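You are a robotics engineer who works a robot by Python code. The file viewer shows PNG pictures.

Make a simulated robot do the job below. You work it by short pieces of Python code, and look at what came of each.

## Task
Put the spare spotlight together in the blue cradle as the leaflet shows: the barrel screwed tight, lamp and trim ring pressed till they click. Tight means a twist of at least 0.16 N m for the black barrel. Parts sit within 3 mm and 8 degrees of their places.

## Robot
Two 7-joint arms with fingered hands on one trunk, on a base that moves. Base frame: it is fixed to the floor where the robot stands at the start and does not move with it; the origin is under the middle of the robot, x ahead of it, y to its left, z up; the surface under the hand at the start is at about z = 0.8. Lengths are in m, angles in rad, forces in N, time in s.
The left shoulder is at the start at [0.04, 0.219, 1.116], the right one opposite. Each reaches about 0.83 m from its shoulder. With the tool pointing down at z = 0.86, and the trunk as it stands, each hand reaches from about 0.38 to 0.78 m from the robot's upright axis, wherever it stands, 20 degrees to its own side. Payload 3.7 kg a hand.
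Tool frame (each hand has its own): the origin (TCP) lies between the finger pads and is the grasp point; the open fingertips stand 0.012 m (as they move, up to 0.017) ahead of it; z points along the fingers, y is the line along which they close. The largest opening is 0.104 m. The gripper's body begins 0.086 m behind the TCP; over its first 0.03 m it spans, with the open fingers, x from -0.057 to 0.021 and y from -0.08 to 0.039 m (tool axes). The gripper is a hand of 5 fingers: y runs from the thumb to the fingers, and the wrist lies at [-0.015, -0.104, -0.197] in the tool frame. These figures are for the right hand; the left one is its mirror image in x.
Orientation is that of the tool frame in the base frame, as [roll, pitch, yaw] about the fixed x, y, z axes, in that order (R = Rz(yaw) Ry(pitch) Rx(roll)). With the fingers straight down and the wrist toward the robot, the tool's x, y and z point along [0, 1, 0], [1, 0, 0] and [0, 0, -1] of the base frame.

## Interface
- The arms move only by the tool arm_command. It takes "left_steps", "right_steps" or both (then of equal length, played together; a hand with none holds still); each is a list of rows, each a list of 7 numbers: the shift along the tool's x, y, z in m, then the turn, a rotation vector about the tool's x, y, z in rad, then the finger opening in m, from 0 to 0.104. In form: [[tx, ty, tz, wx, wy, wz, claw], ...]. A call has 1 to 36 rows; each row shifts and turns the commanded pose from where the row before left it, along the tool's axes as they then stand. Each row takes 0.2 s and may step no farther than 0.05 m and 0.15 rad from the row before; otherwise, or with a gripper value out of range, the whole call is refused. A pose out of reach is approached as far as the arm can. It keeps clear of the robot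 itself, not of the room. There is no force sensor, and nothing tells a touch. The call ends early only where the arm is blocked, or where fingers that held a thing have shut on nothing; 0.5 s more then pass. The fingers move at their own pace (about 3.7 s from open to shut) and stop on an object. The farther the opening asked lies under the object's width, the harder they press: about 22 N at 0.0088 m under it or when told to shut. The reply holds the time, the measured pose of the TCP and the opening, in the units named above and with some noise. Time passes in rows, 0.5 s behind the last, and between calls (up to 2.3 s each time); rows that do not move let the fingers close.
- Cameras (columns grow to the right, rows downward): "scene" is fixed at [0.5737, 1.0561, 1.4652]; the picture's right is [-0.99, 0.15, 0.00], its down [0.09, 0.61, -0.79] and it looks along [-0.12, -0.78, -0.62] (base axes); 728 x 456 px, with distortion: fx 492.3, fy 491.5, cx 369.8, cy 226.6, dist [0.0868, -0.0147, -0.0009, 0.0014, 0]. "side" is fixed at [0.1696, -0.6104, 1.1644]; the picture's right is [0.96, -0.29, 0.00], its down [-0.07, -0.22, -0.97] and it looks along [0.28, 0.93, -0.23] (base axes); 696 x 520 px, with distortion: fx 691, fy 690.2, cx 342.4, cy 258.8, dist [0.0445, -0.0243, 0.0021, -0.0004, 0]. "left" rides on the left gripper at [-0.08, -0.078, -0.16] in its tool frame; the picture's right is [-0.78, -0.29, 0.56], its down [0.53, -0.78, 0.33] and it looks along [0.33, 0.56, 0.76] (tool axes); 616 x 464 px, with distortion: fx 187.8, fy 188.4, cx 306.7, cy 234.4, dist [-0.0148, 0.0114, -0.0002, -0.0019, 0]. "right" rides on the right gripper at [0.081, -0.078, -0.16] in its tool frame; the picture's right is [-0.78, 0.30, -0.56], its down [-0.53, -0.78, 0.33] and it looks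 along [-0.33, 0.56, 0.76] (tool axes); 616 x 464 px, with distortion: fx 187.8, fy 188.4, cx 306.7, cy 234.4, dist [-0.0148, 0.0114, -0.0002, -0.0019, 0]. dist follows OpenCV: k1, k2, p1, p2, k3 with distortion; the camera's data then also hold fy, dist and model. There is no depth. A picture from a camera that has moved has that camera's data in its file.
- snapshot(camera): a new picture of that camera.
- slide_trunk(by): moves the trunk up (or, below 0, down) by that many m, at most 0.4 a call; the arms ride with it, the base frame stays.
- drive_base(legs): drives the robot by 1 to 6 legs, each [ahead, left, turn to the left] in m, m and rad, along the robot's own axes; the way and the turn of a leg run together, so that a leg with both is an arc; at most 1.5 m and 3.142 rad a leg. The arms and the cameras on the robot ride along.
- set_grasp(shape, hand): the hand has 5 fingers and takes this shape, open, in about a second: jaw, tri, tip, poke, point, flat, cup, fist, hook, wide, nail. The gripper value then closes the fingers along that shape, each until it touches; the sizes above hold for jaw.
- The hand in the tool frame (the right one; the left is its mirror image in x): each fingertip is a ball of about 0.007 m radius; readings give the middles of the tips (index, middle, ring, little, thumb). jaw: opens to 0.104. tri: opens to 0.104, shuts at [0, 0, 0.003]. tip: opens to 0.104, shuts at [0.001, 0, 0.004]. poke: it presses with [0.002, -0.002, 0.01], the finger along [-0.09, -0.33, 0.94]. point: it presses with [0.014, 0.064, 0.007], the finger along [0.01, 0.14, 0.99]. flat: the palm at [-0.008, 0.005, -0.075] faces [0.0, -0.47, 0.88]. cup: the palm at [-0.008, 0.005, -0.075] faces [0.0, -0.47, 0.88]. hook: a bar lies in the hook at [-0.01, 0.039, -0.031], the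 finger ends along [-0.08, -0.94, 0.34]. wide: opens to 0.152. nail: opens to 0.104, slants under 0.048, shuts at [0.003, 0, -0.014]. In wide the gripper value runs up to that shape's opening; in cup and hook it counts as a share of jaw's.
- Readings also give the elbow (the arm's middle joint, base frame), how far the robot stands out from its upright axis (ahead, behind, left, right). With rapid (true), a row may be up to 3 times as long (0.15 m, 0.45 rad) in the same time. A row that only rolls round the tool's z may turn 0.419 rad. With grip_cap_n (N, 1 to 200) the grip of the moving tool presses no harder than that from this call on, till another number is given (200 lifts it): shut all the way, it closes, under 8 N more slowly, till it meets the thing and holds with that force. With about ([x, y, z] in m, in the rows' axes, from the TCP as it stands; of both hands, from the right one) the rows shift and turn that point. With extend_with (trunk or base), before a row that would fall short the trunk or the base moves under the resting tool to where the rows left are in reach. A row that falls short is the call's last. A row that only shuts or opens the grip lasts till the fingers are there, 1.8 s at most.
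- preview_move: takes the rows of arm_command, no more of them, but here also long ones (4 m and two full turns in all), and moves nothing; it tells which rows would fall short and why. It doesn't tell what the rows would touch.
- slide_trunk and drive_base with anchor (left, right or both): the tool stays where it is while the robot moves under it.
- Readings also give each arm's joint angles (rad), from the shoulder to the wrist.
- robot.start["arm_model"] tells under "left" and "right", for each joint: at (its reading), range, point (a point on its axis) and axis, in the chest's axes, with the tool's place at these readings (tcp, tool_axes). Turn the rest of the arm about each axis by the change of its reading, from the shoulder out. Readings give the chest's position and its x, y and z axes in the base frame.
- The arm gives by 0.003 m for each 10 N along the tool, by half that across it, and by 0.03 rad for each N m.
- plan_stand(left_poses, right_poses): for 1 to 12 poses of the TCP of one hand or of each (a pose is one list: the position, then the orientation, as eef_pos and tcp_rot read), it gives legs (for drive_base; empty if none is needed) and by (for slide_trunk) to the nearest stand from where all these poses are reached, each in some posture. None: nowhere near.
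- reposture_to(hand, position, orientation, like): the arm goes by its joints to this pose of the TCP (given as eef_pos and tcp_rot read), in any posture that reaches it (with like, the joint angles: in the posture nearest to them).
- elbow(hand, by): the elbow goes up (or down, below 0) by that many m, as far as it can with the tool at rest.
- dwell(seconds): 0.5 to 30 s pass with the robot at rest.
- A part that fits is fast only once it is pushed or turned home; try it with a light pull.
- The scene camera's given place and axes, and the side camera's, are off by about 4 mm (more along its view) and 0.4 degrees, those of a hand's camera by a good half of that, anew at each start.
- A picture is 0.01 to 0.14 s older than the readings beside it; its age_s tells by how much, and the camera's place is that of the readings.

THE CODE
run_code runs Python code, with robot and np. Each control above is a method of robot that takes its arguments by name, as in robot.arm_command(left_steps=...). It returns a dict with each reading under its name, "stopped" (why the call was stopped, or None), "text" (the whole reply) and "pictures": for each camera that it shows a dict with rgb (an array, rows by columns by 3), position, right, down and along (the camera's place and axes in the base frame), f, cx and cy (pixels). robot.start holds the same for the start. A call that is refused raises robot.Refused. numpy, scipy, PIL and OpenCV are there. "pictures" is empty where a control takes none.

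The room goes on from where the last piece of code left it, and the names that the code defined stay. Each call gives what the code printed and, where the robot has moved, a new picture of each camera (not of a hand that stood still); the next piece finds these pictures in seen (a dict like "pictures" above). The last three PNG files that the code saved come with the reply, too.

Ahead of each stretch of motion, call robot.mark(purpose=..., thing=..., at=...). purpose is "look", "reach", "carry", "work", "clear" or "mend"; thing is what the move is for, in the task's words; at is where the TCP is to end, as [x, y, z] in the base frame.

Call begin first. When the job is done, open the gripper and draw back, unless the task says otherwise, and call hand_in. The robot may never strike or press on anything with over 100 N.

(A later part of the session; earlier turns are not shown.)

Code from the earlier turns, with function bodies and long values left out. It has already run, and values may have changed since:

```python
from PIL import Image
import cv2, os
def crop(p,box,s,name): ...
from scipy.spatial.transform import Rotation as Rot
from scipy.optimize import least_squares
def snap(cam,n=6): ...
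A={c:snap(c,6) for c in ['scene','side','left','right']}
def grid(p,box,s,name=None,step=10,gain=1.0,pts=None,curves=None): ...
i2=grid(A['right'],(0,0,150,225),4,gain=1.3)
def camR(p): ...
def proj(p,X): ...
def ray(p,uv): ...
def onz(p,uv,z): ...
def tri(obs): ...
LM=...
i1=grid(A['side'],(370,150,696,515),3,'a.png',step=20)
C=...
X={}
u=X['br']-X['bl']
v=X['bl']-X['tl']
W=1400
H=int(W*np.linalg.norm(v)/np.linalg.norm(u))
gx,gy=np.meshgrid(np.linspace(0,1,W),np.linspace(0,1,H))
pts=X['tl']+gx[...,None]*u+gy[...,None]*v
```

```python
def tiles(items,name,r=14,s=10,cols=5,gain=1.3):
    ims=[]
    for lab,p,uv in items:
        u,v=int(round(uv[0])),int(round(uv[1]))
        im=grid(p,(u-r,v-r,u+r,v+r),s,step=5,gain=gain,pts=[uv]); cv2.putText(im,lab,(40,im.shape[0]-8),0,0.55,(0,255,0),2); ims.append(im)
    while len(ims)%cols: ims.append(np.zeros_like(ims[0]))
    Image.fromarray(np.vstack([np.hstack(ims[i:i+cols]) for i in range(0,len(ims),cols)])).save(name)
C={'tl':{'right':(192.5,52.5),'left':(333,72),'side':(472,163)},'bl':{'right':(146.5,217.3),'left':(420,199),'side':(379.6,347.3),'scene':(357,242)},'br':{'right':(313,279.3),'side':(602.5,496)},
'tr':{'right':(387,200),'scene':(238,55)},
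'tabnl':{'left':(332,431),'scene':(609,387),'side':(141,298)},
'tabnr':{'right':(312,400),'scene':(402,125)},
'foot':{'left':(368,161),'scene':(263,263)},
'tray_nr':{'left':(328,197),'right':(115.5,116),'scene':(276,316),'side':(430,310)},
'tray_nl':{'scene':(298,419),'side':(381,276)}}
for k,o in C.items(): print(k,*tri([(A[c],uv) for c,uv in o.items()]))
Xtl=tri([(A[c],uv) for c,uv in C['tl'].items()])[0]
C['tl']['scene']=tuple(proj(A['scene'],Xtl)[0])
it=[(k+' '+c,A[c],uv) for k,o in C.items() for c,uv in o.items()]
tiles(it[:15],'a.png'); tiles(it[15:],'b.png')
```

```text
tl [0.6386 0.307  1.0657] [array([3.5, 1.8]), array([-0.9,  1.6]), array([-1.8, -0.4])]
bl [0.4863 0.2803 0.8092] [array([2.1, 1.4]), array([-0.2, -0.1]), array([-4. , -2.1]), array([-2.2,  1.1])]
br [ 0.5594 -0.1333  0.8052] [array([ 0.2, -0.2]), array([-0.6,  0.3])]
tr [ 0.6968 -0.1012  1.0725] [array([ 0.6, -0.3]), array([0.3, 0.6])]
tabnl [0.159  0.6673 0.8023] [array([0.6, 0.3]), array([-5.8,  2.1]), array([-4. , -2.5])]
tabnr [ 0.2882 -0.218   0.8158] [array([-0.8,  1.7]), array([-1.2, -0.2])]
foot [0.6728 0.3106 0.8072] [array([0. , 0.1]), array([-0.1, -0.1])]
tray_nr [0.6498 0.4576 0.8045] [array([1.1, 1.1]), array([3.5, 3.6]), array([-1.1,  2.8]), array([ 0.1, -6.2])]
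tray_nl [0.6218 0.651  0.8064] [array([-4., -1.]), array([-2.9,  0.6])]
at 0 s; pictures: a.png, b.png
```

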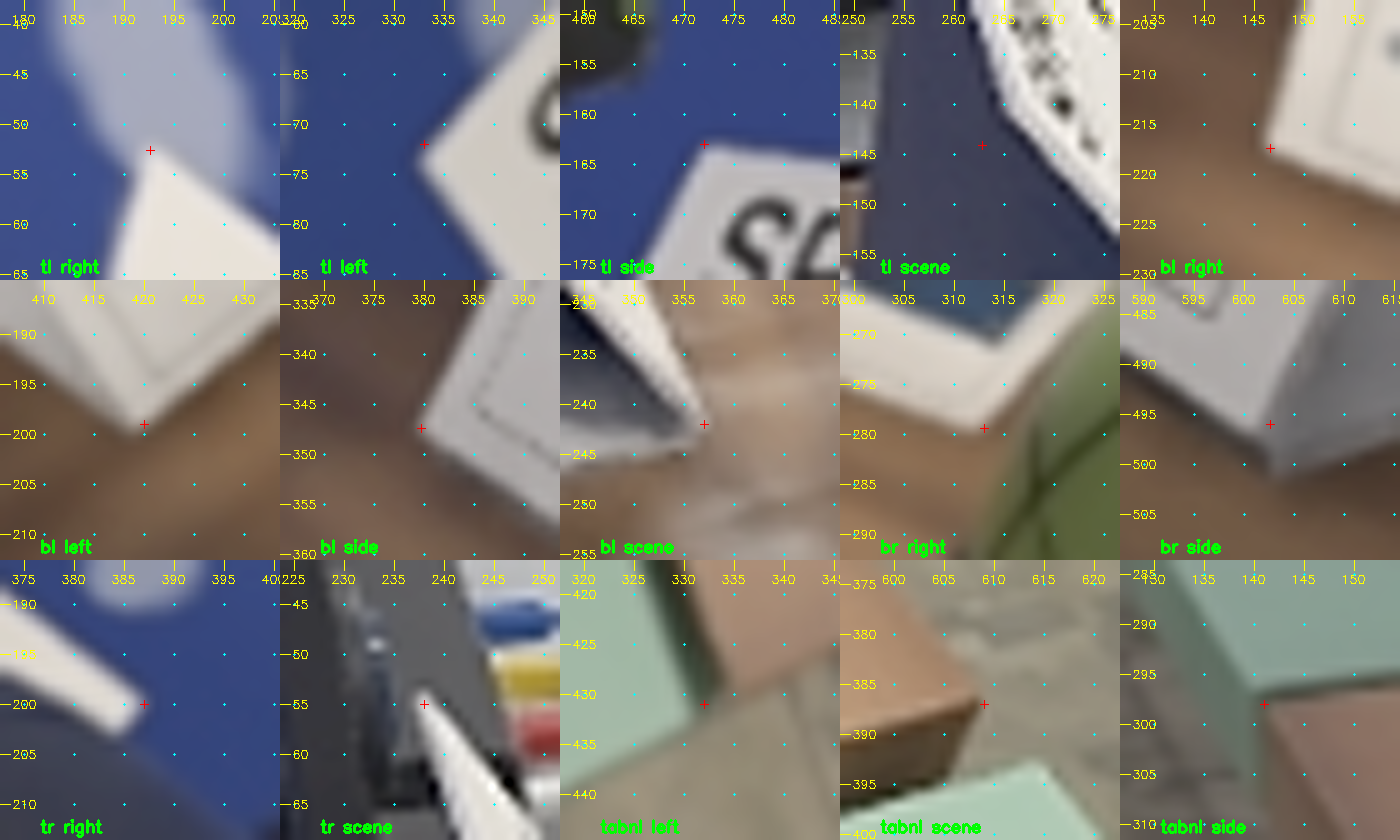

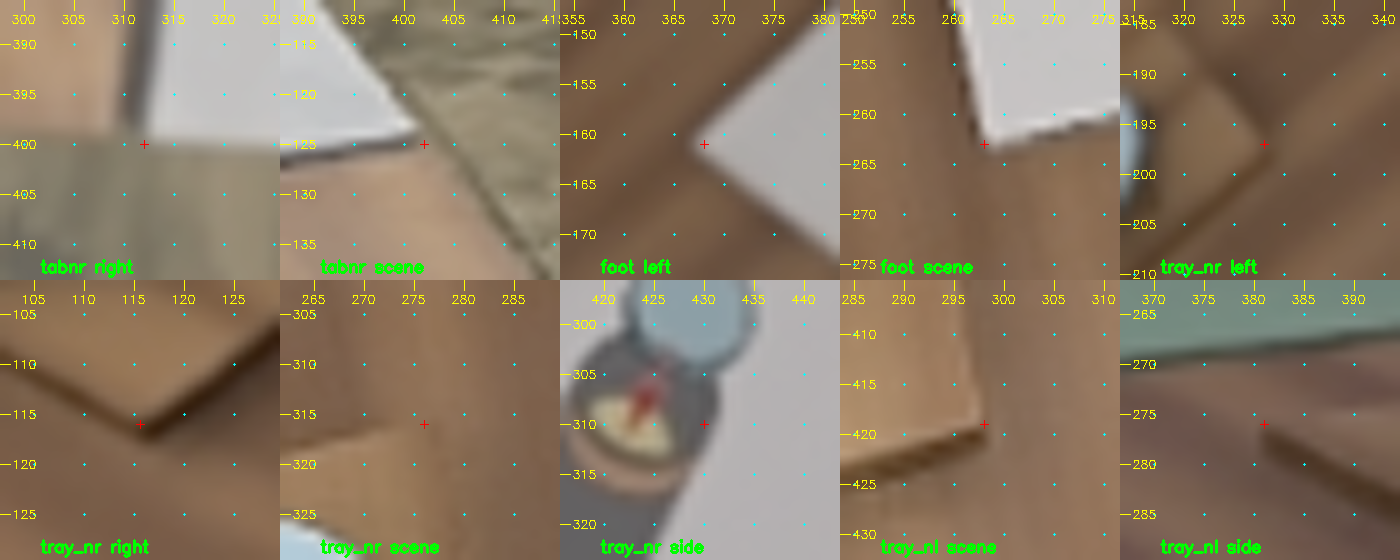

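```python
LM.update({'tl':{'right':(192.4,51.8),'left':(332.2,73.8),'side':(471.8,162.7),'scene':(265.5,140.3)},'bl':{'right':(146.0,217.5),'left':(420.2,199.6),'side':(379.4,347.4),'scene':(357,242)},'br':{'right':(312.7,280),'side':(602.3,497.3)},
'tr':{'right':(387,199.8),'scene':(238.3,53.6)},
'tabnl':{'left':(334.2,430.3),'scene':(609,386.7),'side':(141,298)},
'tabnr':{'right':(312.2,399.6),'scene':(402,123.8)},
'foot':{'left':(366.7,161.2),'scene':(263.3,263.2)},
'tray_nr':{'left':(328,197),'right':(115.5,115.5),'scene':(276,316)},
'tray_nl':{'scene':(298,419),'side':(380.8,276)}})
V={k:(k,A[k]) for k in A}   # view name -> (camera, raw picture)
CAMS=['scene','side','left','right']
COR={c:np.zeros(6) for c in CAMS}
def corr(p,c):
    q=dict(p); R=camR(p); q['position']=p['position']+c[:3]@R
    R2=Rot.from_rotvec(c[3:]).as_matrix()@R; q['right'],q['down'],q['along']=R2; return q
def cal(cam,p): return corr(p,COR[cam])
def BA(verbose=True):
    global LX,VC
    names=list(LM); hv=[v for v in V if V[v][0] in('left','right')]
    X0=[tri([(cal(*V[v]),uv) for v,uv in LM[n].items()])[0] for n in names]
    x0=np.r_[np.concatenate([COR[c] for c in CAMS]),np.zeros(6*len(hv)),np.ravel(X0)]
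    def unpack(x):
        cs={c:x[6*i:6*i+6] for i,c in enumerate(CAMS)}; dv={v:x[24+6*i:30+6*i] for i,v in enumerate(hv)}
        return cs,dv,x[24+6*len(hv):].reshape(-1,3)
    def res(x):
        cs,dv,Xs=unpack(x); r=[]
        Q={v:corr(V[v][1],cs[V[v][0]]+dv.get(v,0)) for v in V}
        for v in V:
            ii=[i for i,n in enumerate(names) if v in LM[n]]
            if ii: r.append(((proj(Q[v],Xs[ii])-np.array([LM[names[i]][v] for i in ii]))/0.35).ravel())
        for c in CAMS:
            k=1 if c in('scene','side') else .55
            r.append(cs[c]/(k*np.array([.003,.003,.006,.005,.005,.005])))
        for v in hv: r.append(dv[v]/np.array([.0003]*3+[.001]*3))
        zs=np.array([Xs[names.index(n)][2] for n in['s_fl','s_fr','s_nr','s_nl']]); r.append((zs-zs.mean())/.0004)
        return np.concatenate(r)
    s=least_squares(res,x0,loss='soft_l1',f_scale=2,x_scale=.001)
    cs,dv,Xs=unpack(s.x); COR.update(cs); LX=dict(zip(names,Xs))
    VC={v:corr(V[v][1],cs[V[v][0]]+dv.get(v,0)) for v in V}
    for c in CAMS: print(c,COR[c])
    if verbose:
        for n in names: print(n,LX[n],{v:tuple(np.round(proj(VC[v],LX[n])[0]-uv,1).tolist()) for v,uv in LM[n].items()})
BA()
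AM=robot.start['arm_model']
def fk(h,q,full=False):
    m=AM[h]; R=np.eye(3); t=np.zeros(3); pts=[];axs=[]
    for i in range(7):
        a=np.array(m['axis'][i]); a=a/np.linalg.norm(a); p=np.array(m['point'][i])
        pts.append(R@p+t); axs.append(R@a)
        th=q[i]-m['at'][i]; K=np.array([[0,-a[2],a[1]],[a[2],0,-a[0]],[-a[1],a[0],0]]); Ri=np.eye(3)+np.sin(th)*K+(1-np.cos(th))*K@K
        t=t+R@(p-Ri@p); R=R@Ri
    P_=R@np.array(m['tcp'])+t; RR=R@np.array(m['tool_axes']).T
    return (P_,RR,np.array(pts),np.array(axs)) if full else (P_,RR)
def Rdown(psi):
    psi=np.radians(psi); y=np.array([np.cos(psi),np.sin(psi),0]); z=np.array([0,0,-1.]); return np.c_[np.cross(y,z),y,z]
def rpy(R): return Rot.from_matrix(R).as_euler('xyz').tolist()
S=robot.start
def pose(h,s=None):
    s=s or S; return np.array(s[h+'_eef_pos']),Rot.from_euler('xyz',s[h+'_tcp_rot']).as_matrix()
for h,p in [('left',[.48,.445,.835]),('left',[.378,.243,.84]),('left',[.378,.243,.92]),('left',[.67,.608,.86]),('left',[.678,.514,.83]),('left',[.326,.459,.81]),('right',[.406,.028,.83]),('right',[.378,.243,.88])]:
    o=[]
    for psi in range(-180,180,15):
        r=robot.plan_stand(**{h+'_poses':[p+rpy(Rdown(psi))]})
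        o.append((psi,'ok' if r.get('legs')==[] and not r.get('by') else ('t%.2f'%r['by'] if r.get('legs')==[] else '-')))
    print(h,p,[f'{a}:{b}' for a,b in o if b!='-'])
print(r)
```

```text
scene [-0.      0.0031  0.0046  0.0046  0.0059 -0.005 ]
side [ 0.0002 -0.003  -0.0014  0.0021  0.0056 -0.0034]
left [-0.0005 -0.0001  0.0004  0.0022  0.0038 -0.0013]
right [ 0.0004  0.0007  0.0007  0.0017 -0.0023 -0.0016]
s_fl [0.4119 0.2923 0.811 ] {'right': (0.1, -0.1), 'left': (0.0, 0.2), 'scene': (0.0, 0.1)}
s_fr [0.4277 0.184  0.8108] {'right': (0.1, -0.0), 'left': (0.0, 0.1), 'scene': (0.0, 0.0), 'side': (0.0, -0.1)}
s_nr [0.3537 0.1734 0.8108] {'right': (0.1, -0.1), 'left': (0.0, -0.1), 'scene': (0.4, 0.1), 'side': (0.1, -0.1)}
s_nl [0.3378 0.2814 0.8109] {'right': (-0.1, 0.1), 'left': (0.0, -0.2), 'scene': (-0.0, 0.2), 'side': (0.0, -0.0)}
lens [0.6829 0.5167 0.8226] {'right': (0.0, 0.1), 'left': (-0.2, 0.1), 'scene': (0.0, -0.0)}
ring [0.3271 0.4634 0.8143] {'left': (-0.5, -0.1), 'scene': (-0.1, -0.3), 'side': (-0.3, 0.3)}
barrel [0.4074 0.0303 0.8411] {'right': (0.2, 0.1), 'scene': (-0.1, 0.3), 'side': (-0.1, -0.1)}
hous [0.4809 0.4502 0.849 ] {'left': (-0.0, -0.1), 'scene': (-0.4, -0.1), 'side': (-0.5, 0.1)}
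lamp [0.6695 0.6155 0.8659] {'scene': (-0.0, -0.0), 'side': (-0.0, 0.0)}
tl [0.637  0.3088 1.0656] {'right': (-0.2, -0.2), 'left': (0.4, -0.1), 'side': (0.3, 0.0), 'scene': (0.2, 0.2)}
bl [0.4873 0.2834 0.8051] {'right': (0.2, 0.2), 'left': (-0.4, -0.1), 'side': (0.1, -0.0), 'scene': (0.4, -0.0)}
br [ 0.5547 -0.1341  0.8063] {'right': (-0.1, 0.1), 'side': (0.0, -0.0)}
tr [ 0.7014 -0.1068  1.0676] {'right': (-0.3, 0.1), 'scene': (-0.1, -0.3)}
tabnl [0.1583 0.6685 0.7989] {'left': (0.2, 0.1), 'scene': (0.0, 0.1), 'side': (0.2, -0.1)}
tabnr [ 0.2889 -0.2348  0.7984] {'right': (-0.1, 0.1), 'scene': (-0.3, -0.0)}
foot [0.6778 0.3164 0.8042] {'left': (0.0, 0.2), 'scene': (-0.1, -0.1)}
tray_nr [0.6525 0.4615 0.8082] {'left': (0.1, 0.2), 'right': (0.2, -0.2), 'scene': (0.1, 0.0)}
tray_nl [0.6216 0.6575 0.8059] {'scene': (-0.0, -0.0), 'side': (-0.0, 0.0)}
left [0.48, 0.445, 0.835] ['-45:t-0.10', '-30:ok', '-15:ok', '0:ok', '15:ok', '30:ok', '45:ok', '60:ok', '75:ok', '90:ok', '105:ok']
left [0.378, 0.243, 0.84] ['-180:ok', '-165:ok', '-150:ok', '-135:ok', '-120:ok', '-105:ok', '-90:ok', '-75:ok', '-60:ok', '-45:ok', '-30:ok', '-15:ok', '0:ok', '15:ok', '30:ok', '45:ok', '60:ok', '75:ok', '90:ok', '105:ok', '120:ok', '135:ok', '150:ok', '165:ok']
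left [0.378, 0.243, 0.92] ['-180:ok', '-165:ok', '-150:ok', '-135:ok', '-120:ok', '-105:ok', '-90:ok', '-75:ok', '-60:ok', '-45:ok', '-30:ok', '-15:ok', '0:ok', '15:ok', '30:ok', '45:ok', '60:ok', '75:ok', '90:ok', '105:ok', '120:ok', '135:ok', '150:ok', '165:ok']
left [0.67, 0.608, 0.86] []
left [0.678, 0.514, 0.83] []
left [0.326, 0.459, 0.81] ['-180:ok', '-165:ok', '-150:ok', '-135:ok', '-120:ok', '-105:ok', '-90:ok', '-75:ok', '-60:ok', '-45:ok', '-30:ok', '-15:ok', '0:ok', '15:ok', '30:ok', '45:ok', '60:ok', '75:ok', '90:ok', '105:ok', '120:ok', '135:ok', '150:ok', '165:ok']
right [0.406, 0.028, 0.83] ['-75:ok', '-60:ok', '-45:ok', '-30:ok', '-15:ok', '0:ok', '15:ok', '30:ok', '45:ok', '60:ok', '75:ok', '90:ok', '105:ok', '120:ok', '135:t-0.10']
right [0.378, 0.243, 0.88] ['15:ok', '30:ok', '45:ok', '60:ok', '75:ok']
{'stopped': None, 'text': 'legs: [[0.15, 0.075, 0.0]]\nby: 0.0', 'legs': [[0.15, 0.075, 0.0]], 'by': 0.0, 'pictures': {}}
at 0 s; pictures: scene, side
```

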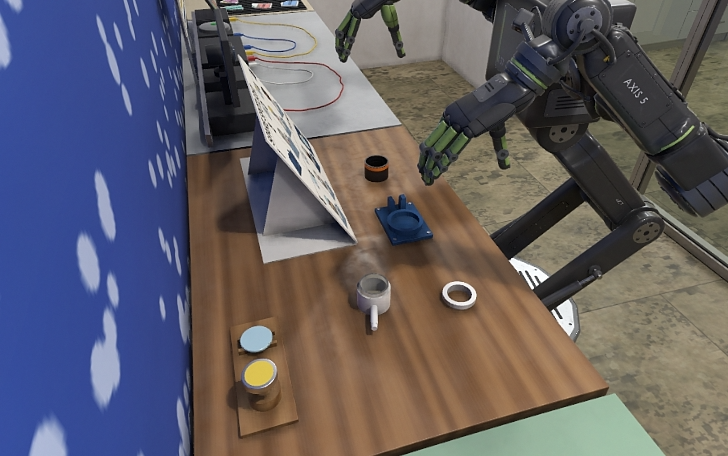

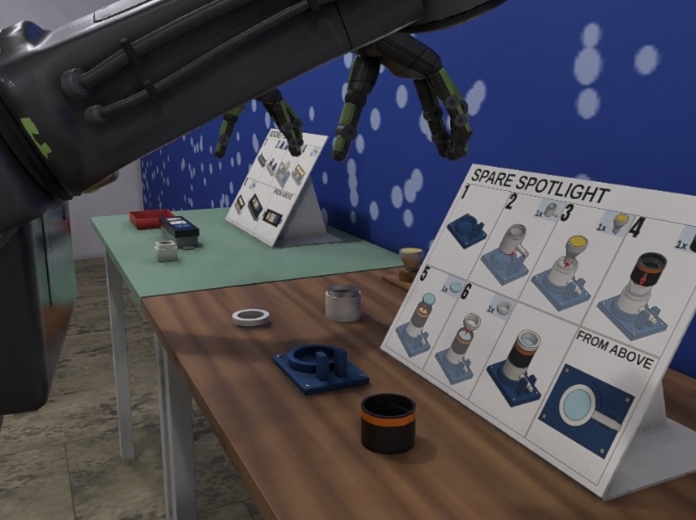

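```python
from scipy.ndimage import map_coordinates, gaussian_filter1d, spline_filter
def circ(c,r,a0=0,a1=360,n=72,R=None):
    a=np.radians(np.linspace(a0,a1,n,endpoint=(a1-a0)<360)); v=np.c_[r*np.cos(a),r*np.sin(a),0*a]
    return np.array(c)+(v if R is None else v@R.T)
def az(p,c): d=p['position']-np.array(c); return np.degrees(np.arctan2(d[1],d[0]))
_sf={}
def samp(p,uv):
    k=id(p['rgb'])
    if k not in _sf: _sf[k]=(p['rgb'],[spline_filter(p['rgb'][...,i].astype(float)) for i in range(3)])
    return np.stack([map_coordinates(ch,[uv[...,1],uv[...,0]],order=3,mode='nearest',prefilter=False) for ch in _sf[k][1]],-1)
def edges(p,X,w=1.5,col=None):
    uv=proj(p,X); t=np.gradient(uv,axis=0); t/=np.linalg.norm(t,axis=1)[:,None]; n=np.c_[t[:,1],-t[:,0]]
    if np.sum((uv-uv.mean(0))*n)<0: n=-n
    s=np.arange(-w-.5,w+.51,.1); I=samp(p,uv[:,None]+s[None,:,None]*n[:,None])
    g=gaussian_filter1d(I,3,axis=1,order=1)*10
    g=np.linalg.norm(g,axis=2) if col is None else g@np.array(col,float)   # col: colour change going outward
    g=g[:,5:-5]; s=s[5:-5]; k=g.argmax(1); gm=g.max(1)
    ok=(k>0)&(k<len(s)-1)&(gm>4)&(uv[:,0]>2)&(uv[:,1]>2)&(uv[:,0]<p['rgb'].shape[1]-3)&(uv[:,1]<p['rgb'].shape[0]-3)
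    return uv+s[k][:,None]*n,n,ok
def fit(model,x0,ws=(2,1.3,1,.8),prior=None):
    x=np.array(x0,float)
    for w in ws:
        E=[edges(m[0],m[1],w,m[2] if len(m)>2 else None) for m in model(x)]
        def res(x):
            r=[(((proj(m[0],m[1])-e)*n).sum(1))[ok] for m,(e,n,ok) in zip(model(x),E)]
            if prior is not None: r.append((x-np.array(x0))/np.array(prior))
            return np.concatenate(r)
        s=least_squares(res,x,loss='soft_l1',f_scale=.25,x_scale=.001); x=s.x
    return x,round(float(np.median(abs(s.fun))),3),len(s.fun)
def show(ms,name,size=460,gain=1.3,pad=10,cols=3):
    by={}
    for m in ms: by.setdefault(id(m[0]),[m[0],[]])[1].append(proj(m[0],m[1]))
    ims=[]
    for p,cs in by.values():
        a=np.vstack(cs); c=(a.min(0)+a.max(0))/2; r=int((a.max(0)-a.min(0)).max()/2+pad); u,v=int(c[0]),int(c[1])
        im=grid(p,(u-r,v-r,u+r,v+r),size/(2*r),step=0,gain=gain,curves=cs); ims.append(cv2.resize(im,(size,size)))
    if name is None: return ims
    sheet(ims,name,cols)
def sheet(ims,name,cols=3):
    ims=list(ims); cols=min(cols,len(ims))
    while len(ims)%cols: ims.append(np.zeros_like(ims[0]))
    Image.fromarray(np.vstack([np.hstack(ims[i:i+cols]) for i in range(0,len(ims),cols)])).save(name)
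def near(p,c,r,h=80,n=30,R=None): a=az(p,c); return circ(c,r,a-h,a+h,n,R)
def far(p,c,r,h=80,n=30,R=None): a=az(p,c)+180; return circ(c,r,a-h,a+h,n,R)
sc,sd,L0,R0=[VC[k] for k in CAMS]
def m_barrel(x):
    cx,cy,zt,ro,ri,zb,zo=x; o=[]
    for p in(sc,sd):
        o+=[(p,far(p,[cx,cy,zt],ro),(1,1,1)),(p,near(p,[cx,cy,zb],ro),(1,1,1)),(p,near(p,[cx,cy,zo],ro+.0003),(-1,0,0))]
    o+=[(sd,circ([cx,cy,zt],ri,n=40),(1,1,1)),(R0,far(R0,[cx,cy,zt],ro),(1,1,1))]
    return o
xb=fit(m_barrel,[.4074,.0303,.8411,.0285,.0255,.80,.831]); print('barrel',xb)
def m_ring(x):
    cx,cy,zt,ro,ri,zb=x; o=[]
    for p in(sc,sd,L0):
        o+=[(p,circ([cx,cy,zt],ro,n=40),(-1,-1,-1)),(p,circ([cx,cy,zt],ri,n=40),(1,1,1))]
    for p in (sc,sd): o+=[(p,near(p,[cx,cy,zb],ro,60),(-1,-1,-1))]
    return o
xr=fit(m_ring,[.3271,.4634,.8143,.029,.021,.807]); print('ring',xr)
def m_hous(x):
    cx,cy,zt,rn,ro,zb,zs=x; o=[]
    for p in(sc,sd,L0,R0):
        o+=[(p,far(p,[cx,cy,zt],rn,60),(1,0,-1)),(p,near(p,[cx,cy,zb],ro),(0,0,-1))]
    for p in(sc,sd): o+=[(p,near(p,[cx,cy,zs],ro,50))]
    return o
xh=fit(m_hous,[.4809,.4502,.849,.025,.029,.80,.841]); print('hous',xh)
def m_lens(x): return [(p,circ(x[:3],x[3],n=40),(0,0,-1)) for p in (sc,L0,R0)]
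xl=fit(m_lens,[.6829,.5167,.8226,.025]); print('lens',xl)
def m_lamp(x): return [(p,circ(x[:3],x[3],n=40),(-1,-1,2)) for p in (sc,sd,R0)]+[(sc,far(sc,x[:3],x[4],110),(1,0,-2))]
xp=fit(m_lamp,[.6695,.6155,.8659,.0195,.0235]); print('lamp',xp)
def m_crad(x):
    cx,cy,zt,ri,ro=x; o=[]
    for p in (sc,sd,L0,R0): o+=[(p,circ([cx,cy,zt],ri,n=50)),(p,circ([cx,cy,zt],ro,n=50))]
    return o
xc=fit(m_crad,[.381,.247,.820,.031,.039]); print('cradle',xc)
sheet(show(m_barrel(xb[0]),None)+show(m_ring(xr[0]),None),'a.png')
sheet(show(m_hous(xh[0]),None,size=380)+show(m_crad(xc[0]),None,size=380),'b.png',4)
sheet(show(m_lens(xl[0]),None)+show(m_lamp(xp[0]),None),'c.png')
```

```text
barrel (array([0.4078, 0.0311, 0.8419, 0.0283, 0.0262, 0.7989, 0.8308]), 0.204, 243)
ring (array([0.3275, 0.4635, 0.8148, 0.0301, 0.0215, 0.8056]), 0.104, 300)
hous (array([0.4815, 0.451 , 0.8489, 0.028 , 0.0294, 0.801 , 0.8426]), 0.169, 256)
lens (array([0.6832, 0.5161, 0.8227, 0.0258]), 0.204, 119)
lamp (array([0.6693, 0.6156, 0.8666, 0.02  , 0.0244]), 0.147, 116)
cradle (array([0.3813, 0.2452, 0.8218, 0.0299, 0.0381]), 0.104, 363)
at 0 s; pictures: a.png, b.png, c.png
```

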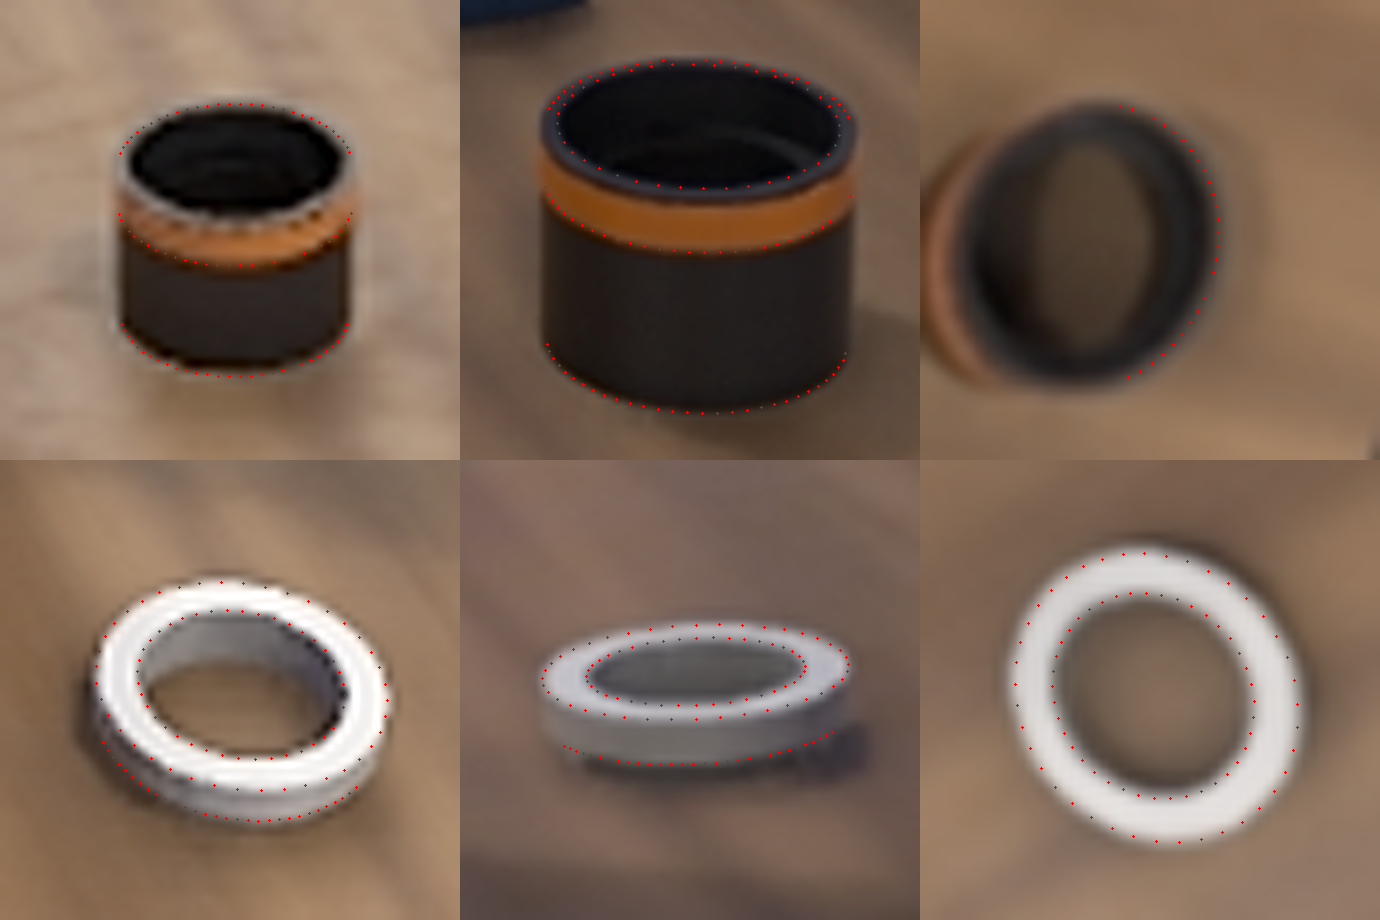

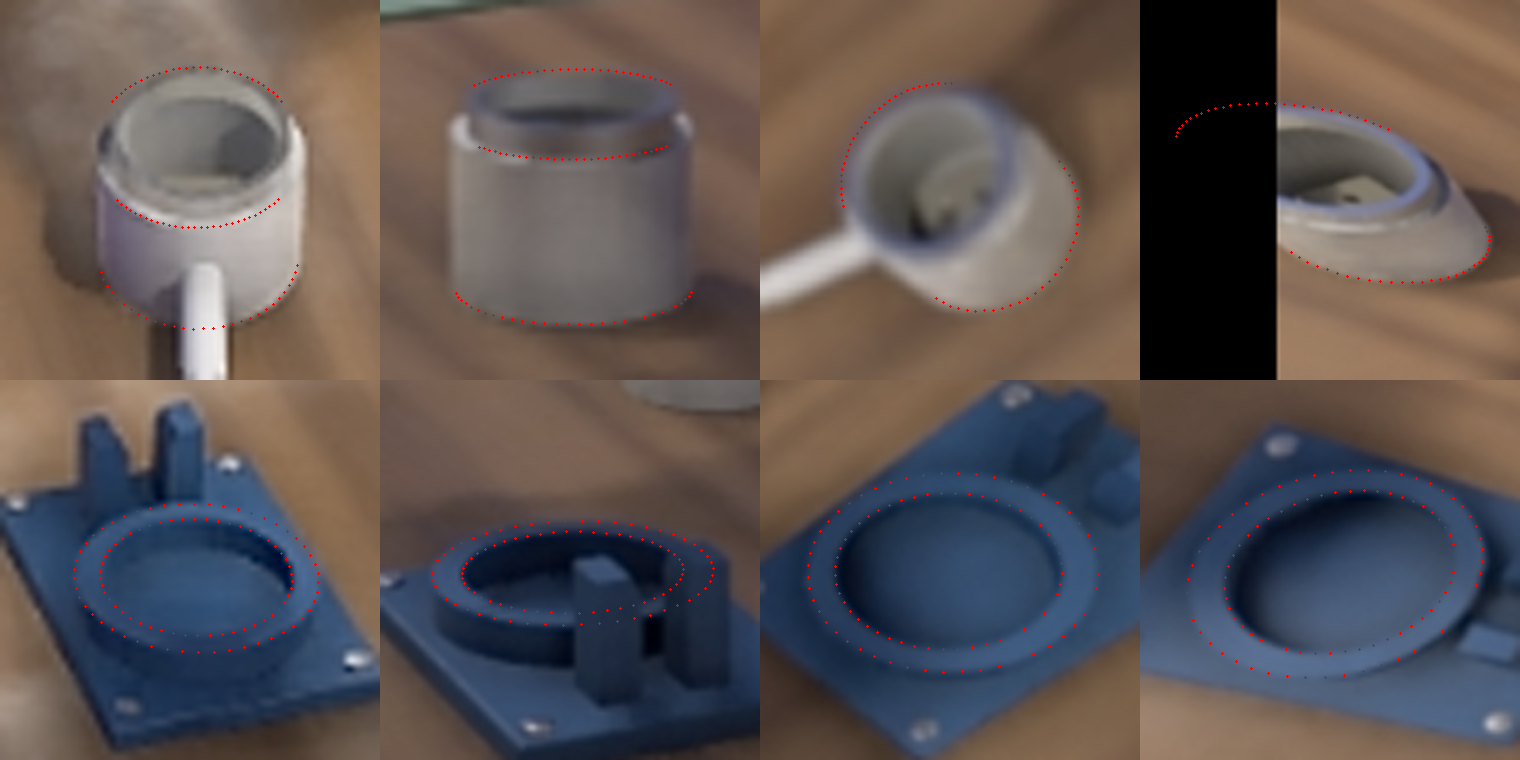

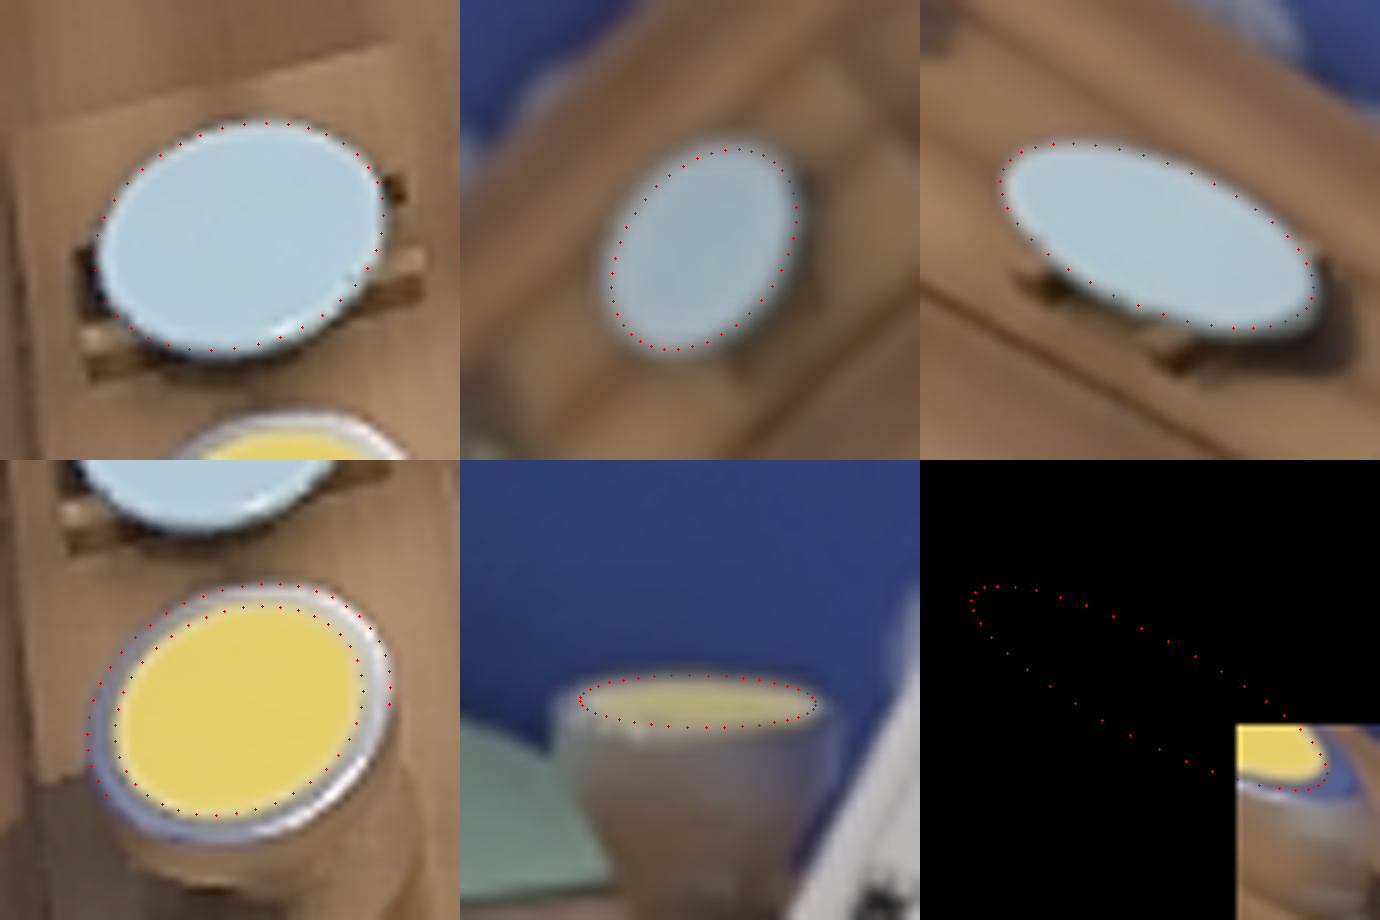

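```python
tip,e=tri([(sc,(374,327.9)),(L0,(327.3,250.8))]); print(tip,e)
HC=np.array([.4813,.4507]); CC=np.array([.3813,.2452])
print('stem',np.degrees(np.arctan2(*(tip[:2]-HC)[::-1])),np.linalg.norm(tip[:2]-HC))
for z in (.815,.82,.825): print(z,onz(L0,[(356.7,238.8),(352.3,241.5)],z),onz(R0,(22,155),z))
print('torso front',[ (sd['position']+ray(sd,(76,v))*((y-sd['position'][1])/ray(sd,(76,v))[1])) for v,y in[(300,-.1),(300,0),(300,.1),(400,0)]])
print('wall',onz(sc,[(193,440),(187,160)],.8))
Lp=[[.481,.451,.84]+rpy(Rdown(a)) for a in (30,125)]+[[.381,.245,.85]+rpy(Rdown(a)) for a in (-40,-90,0)]+[[.669,.616,.865]+rpy(Rdown(15)),[.683,.516,.83]+rpy(Rdown(10)),[.327,.463,.82]+rpy(Rdown(-20))]
Rp=[[.408,.031,.835]+rpy(Rdown(60))]+[[.381,.245,.89]+rpy(Rdown(a)) for a in (120,60,0,-40)]
print(robot.plan_stand(left_poses=Lp,right_poses=Rp)['text'])
print(robot.plan_stand(left_poses=Lp)['text'])
grid(sc,(470,0,728,360),3.5,'a.png',step=0,gain=1.5)
```

```text
[0.4916 0.5264 0.8231] [array([-0.2, -0.1]), array([0. , 0.1])]
stem 82.21820107492508 0.07641849617484213
0.815 [[0.4813 0.4463 0.815 ]
 [0.4813 0.459  0.815 ]] [0.4835 0.4589 0.815 ]
0.82 [[0.4788 0.4456 0.82  ]
 [0.4788 0.4581 0.82  ]] [0.482  0.4554 0.82  ]
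0.825 [[0.4763 0.4448 0.825 ]
 [0.4763 0.4572 0.825 ]] [0.4804 0.4519 0.825 ]
torso front [array([ 0.1207, -0.1   ,  1.0229]), array([0.1112, 0.    , 0.9945]), array([0.1016, 0.1   , 0.9662]), array([0.1035, 0.    , 0.9033])]
wall [[ 0.7653  0.6605  0.8   ]
 [ 0.8778 -0.1182  0.8   ]]
legs: [[0.075, 0.225, 0.0]]
by: 0.1
legs: [[0.075, 0.225, 0.0]]
by: 0.1
at 0 s; pictures: scene, side, a.png
```

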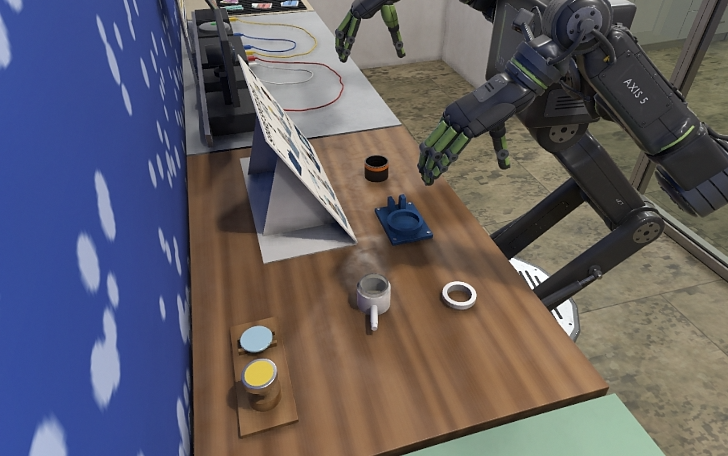

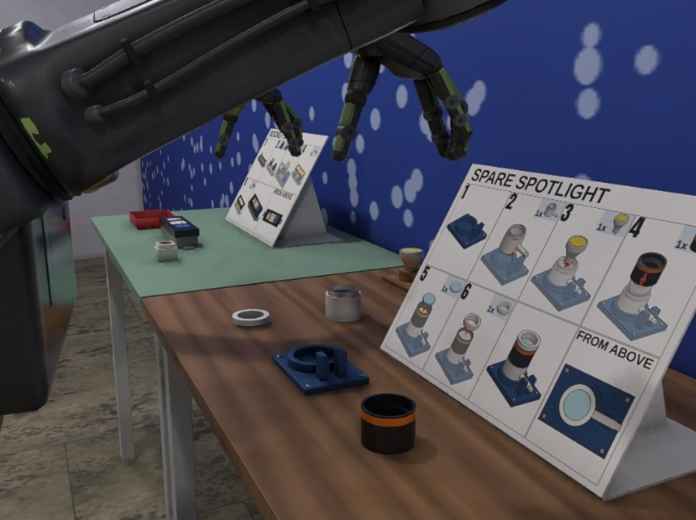

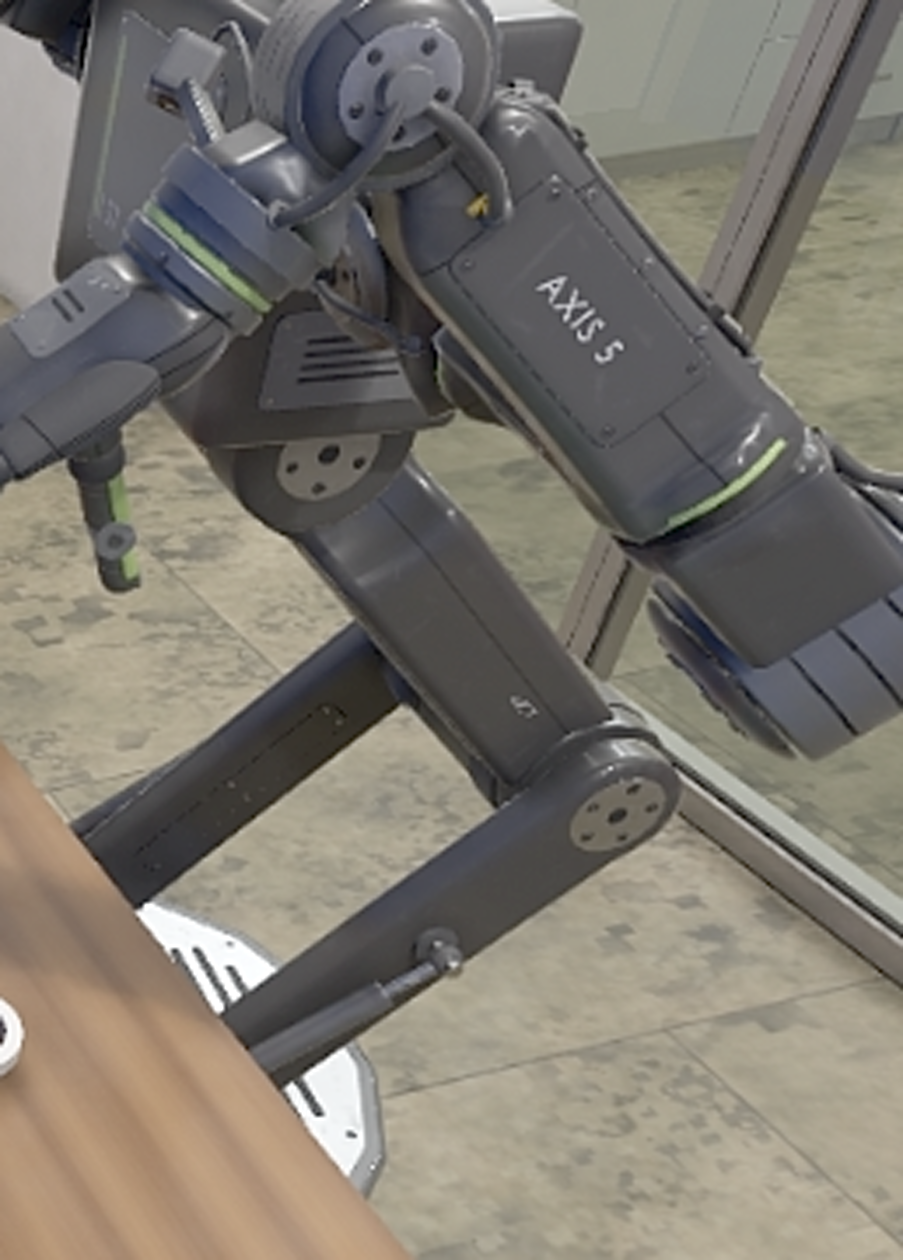

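```python
def ik(h,p,R,q,base,zc=1.1165,it=40):
    Rb=Rot.from_euler('z',base[2]).as_matrix(); pc=Rb.T@(np.array(p)-[base[0],base[1],zc]); Rc=Rb.T@R
    rg=np.array(AM[h]['range']); mid=rg.mean(1); hw=(rg[:,1]-rg[:,0])/2; q=np.array(q,float)
    for k in range(it):
        P_,RR,pts,axs=fk(h,q,True); e=np.r_[pc-P_,.3*Rot.from_matrix(Rc@RR.T).as_rotvec()]
        J=np.vstack([np.cross(axs,P_-pts).T,.3*axs.T]); Ji=J.T@np.linalg.inv(J@J.T+1e-5*np.eye(6))
        g=-((q-mid)/hw)**7/hw*(.3 if k<it-6 else 0)
        dq=Ji@e+(np.eye(7)-Ji@J)@g; dq*=min(1,.2/abs(dq).max()) if abs(dq).max()>0 else 1; q=np.clip(q+dq,rg[:,0],rg[:,1])
    return q,np.linalg.norm(e),Rb@pts[3]+[base[0],base[1],zc]
def simpath(h,wps,base,q=None):
    q=np.array(S[h+'_joint angles']) if q is None else q
    for a,b in zip(wps[:-1],wps[1:]):
        em=0
        for t in np.linspace(0,1,8)[1:]:
            w=np.array(a)*(1-t)+np.array(b)*t; q,e,el=ik(h,w[:3],Rdown(w[3]),q,base,it=14); em=max(em,e)
        print(b,q.round(2),round(em,4),el.round(2))
base=[.05,.25,-.08]
simpath('left',[[.43,.68,1.08,-5],[.481,.451,.84,20],[.381,.245,.85,-144],[.5,.45,.97,-60],[.669,.616,.87,0],[.381,.245,.92,-60],[.683,.516,.83,-62],[.381,.245,.92,-70],[.327,.463,.82,-80],[.381,.245,.92,-70]],base)
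simpath('right',[[.47,.28,1.108,-5],[.421,.063,1.108,0],[.408,.031,.835,60],[.381,.245,.895,130],[.381,.245,.895,170],[.381,.245,.895,200],[.381,.245,.895,90],[.381,.245,.895,0],[.381,.245,.895,-40],[.381,.245,.895,-70]],base)
print(onz(sc,[(640,195),(728,275)],0))
```

```text
[0.481, 0.451, 0.84, 20] [-1.05  2.39  0.6   2.31  0.79 -1.18  2.2 ] 0.0 [0.34 0.65 1.22]
[0.381, 0.245, 0.85, -144] [-1.15  2.57  0.95  1.83 -0.6   0.88  1.53] 0.1045 [0.37 0.6  1.22]
[0.5, 0.45, 0.97, -60] [-0.49  2.26  0.29  1.98 -0.61  0.54  2.4 ] 0.04 [0.24 0.69 1.29]
[0.669, 0.616, 0.87, 0] [-0.93  2.57 -0.04  1.41 -0.01  0.13  2.69] 0.0204 [0.34 0.62 1.26]
[0.381, 0.245, 0.92, -60] [-1.    2.57  0.97  2.38  1.07 -0.63  1.12] 0.0204 [0.36 0.6  1.26]
[0.683, 0.516, 0.83, -62] [-1.15  2.45  0.68  0.98  2.86 -0.82 -1.38] 0.1393 [0.36 0.64 1.21]
[0.381, 0.245, 0.92, -70] [-0.6   2.57  0.47  2.35  2.48  0.14 -0.26] 0.1304 [0.29 0.61 1.33]
[0.327, 0.463, 0.82, -80] [-0.49  1.96 -0.16  2.39  1.98 -0.31 -0.93] 0.0923 [0.2  0.75 1.21]
[0.381, 0.245, 0.92, -70] [-0.63  2.57  0.51  2.35  2.85  0.12 -0.64] 0.1171 [0.29 0.61 1.33]
[0.421, 0.063, 1.108, 0] [ 2.27  0.9  -1.62  2.21 -1.53  1.5  -1.9 ] 0.0 [ 0.22 -0.22  1.25]
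[0.408, 0.031, 0.835, 60] [ 1.58  1.21 -1.88  2.16 -1.59  0.68 -3.  ] 0.1155 [ 0.18 -0.27  1.11]
[0.381, 0.245, 0.895, 130] [ 1.06  0.21 -0.99  1.7  -1.48  1.7  -3.  ] 0.3293 [ 0.35 -0.05  0.97]
[0.381, 0.245, 0.895, 170] [ 1.1  -0.15 -0.98  1.23 -1.46  2.01 -3.  ] 0.5211 [0.36 0.07 0.99]
[0.381, 0.245, 0.895, 200] [ 1.35 -0.4  -1.17  0.04 -1.43  2.01 -3.  ] 0.8889 [0.37 0.12 1.05]
[0.381, 0.245, 0.895, 90] [ 1.15  0.5  -1.19  2.07 -1.7   1.25 -3.  ] 0.8015 [ 0.33 -0.13  1.  ]
[0.381, 0.245, 0.895, 0] [ 1.64  0.19 -1.72  2.28 -2.19  1.71 -1.13] 0.0 [ 0.38 -0.04  1.14]
[0.381, 0.245, 0.895, -40] [ 2.   -0.12 -1.95  2.04 -1.63  1.6  -0.43] 0.0 [0.36 0.06 1.24]
[0.381, 0.245, 0.895, -70] [ 2.   -0.2  -1.97  1.82 -1.32  1.67 -0.14] 0.0 [0.36 0.08 1.24]
[[-1.0675 -0.8042  0.    ]
 [-1.0797 -0.2216  0.    ]]
at 0 s; pictures: none, as the robot has not moved
```

```python
def rotax(a,th): return Rot.from_rotvec(np.array(a)*th).as_matrix()
Z0={}
for h in('left','right'):
    P_,RR,pts,axs=fk(h,np.zeros(7),True); Z0[h]=(P_,RR,pts,axs); print(h,P_,'\n',RR,'\n',np.c_[pts,axs])
```

```text
left [ 0.0043  0.2035 -0.8295] 
 [[ 0.      0.7991 -0.6012]
 [ 1.      0.0014  0.0018]
 [ 0.0023 -0.6012 -0.7991]] 
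 [[ 0.039   0.148   0.001   0.     -1.     -0.0023]
 [ 0.039   0.2165  0.0011  1.     -0.      0.0009]
 [ 0.0391  0.2168 -0.0941 -0.0008 -0.0023  1.    ]
 [ 0.0592  0.2173 -0.3161 -0.     -1.     -0.0023]
 [ 0.0393  0.2175 -0.4099 -0.0008 -0.0023  1.    ]
 [ 0.0395  0.218  -0.609   0.     -1.     -0.0022]
 [ 0.0395  0.2182 -0.664  -0.0008 -0.0023  1.    ]]
right [ 0.0043 -0.2049 -0.8302] 
 [[ 0.0001  0.7992 -0.6011]
 [ 1.      0.0013  0.0018]
 [ 0.0023 -0.6011 -0.7992]] 
 [[ 0.039  -0.1532  0.0003  0.     -1.     -0.0023]
 [ 0.039  -0.2217  0.0002 -1.      0.     -0.001 ]
 [ 0.0391 -0.2215 -0.0949  0.001   0.0023 -1.    ]
 [ 0.0593 -0.221  -0.317  -0.0001 -1.     -0.0023]
 [ 0.0393 -0.2208 -0.4107  0.0009  0.0024 -1.    ]
 [ 0.0395 -0.2204 -0.6098 -0.     -1.     -0.0023]
 [ 0.0395 -0.2202 -0.6648  0.0008  0.0022 -1.    ]]
at 0 s; pictures: none, as the robot has not moved
```

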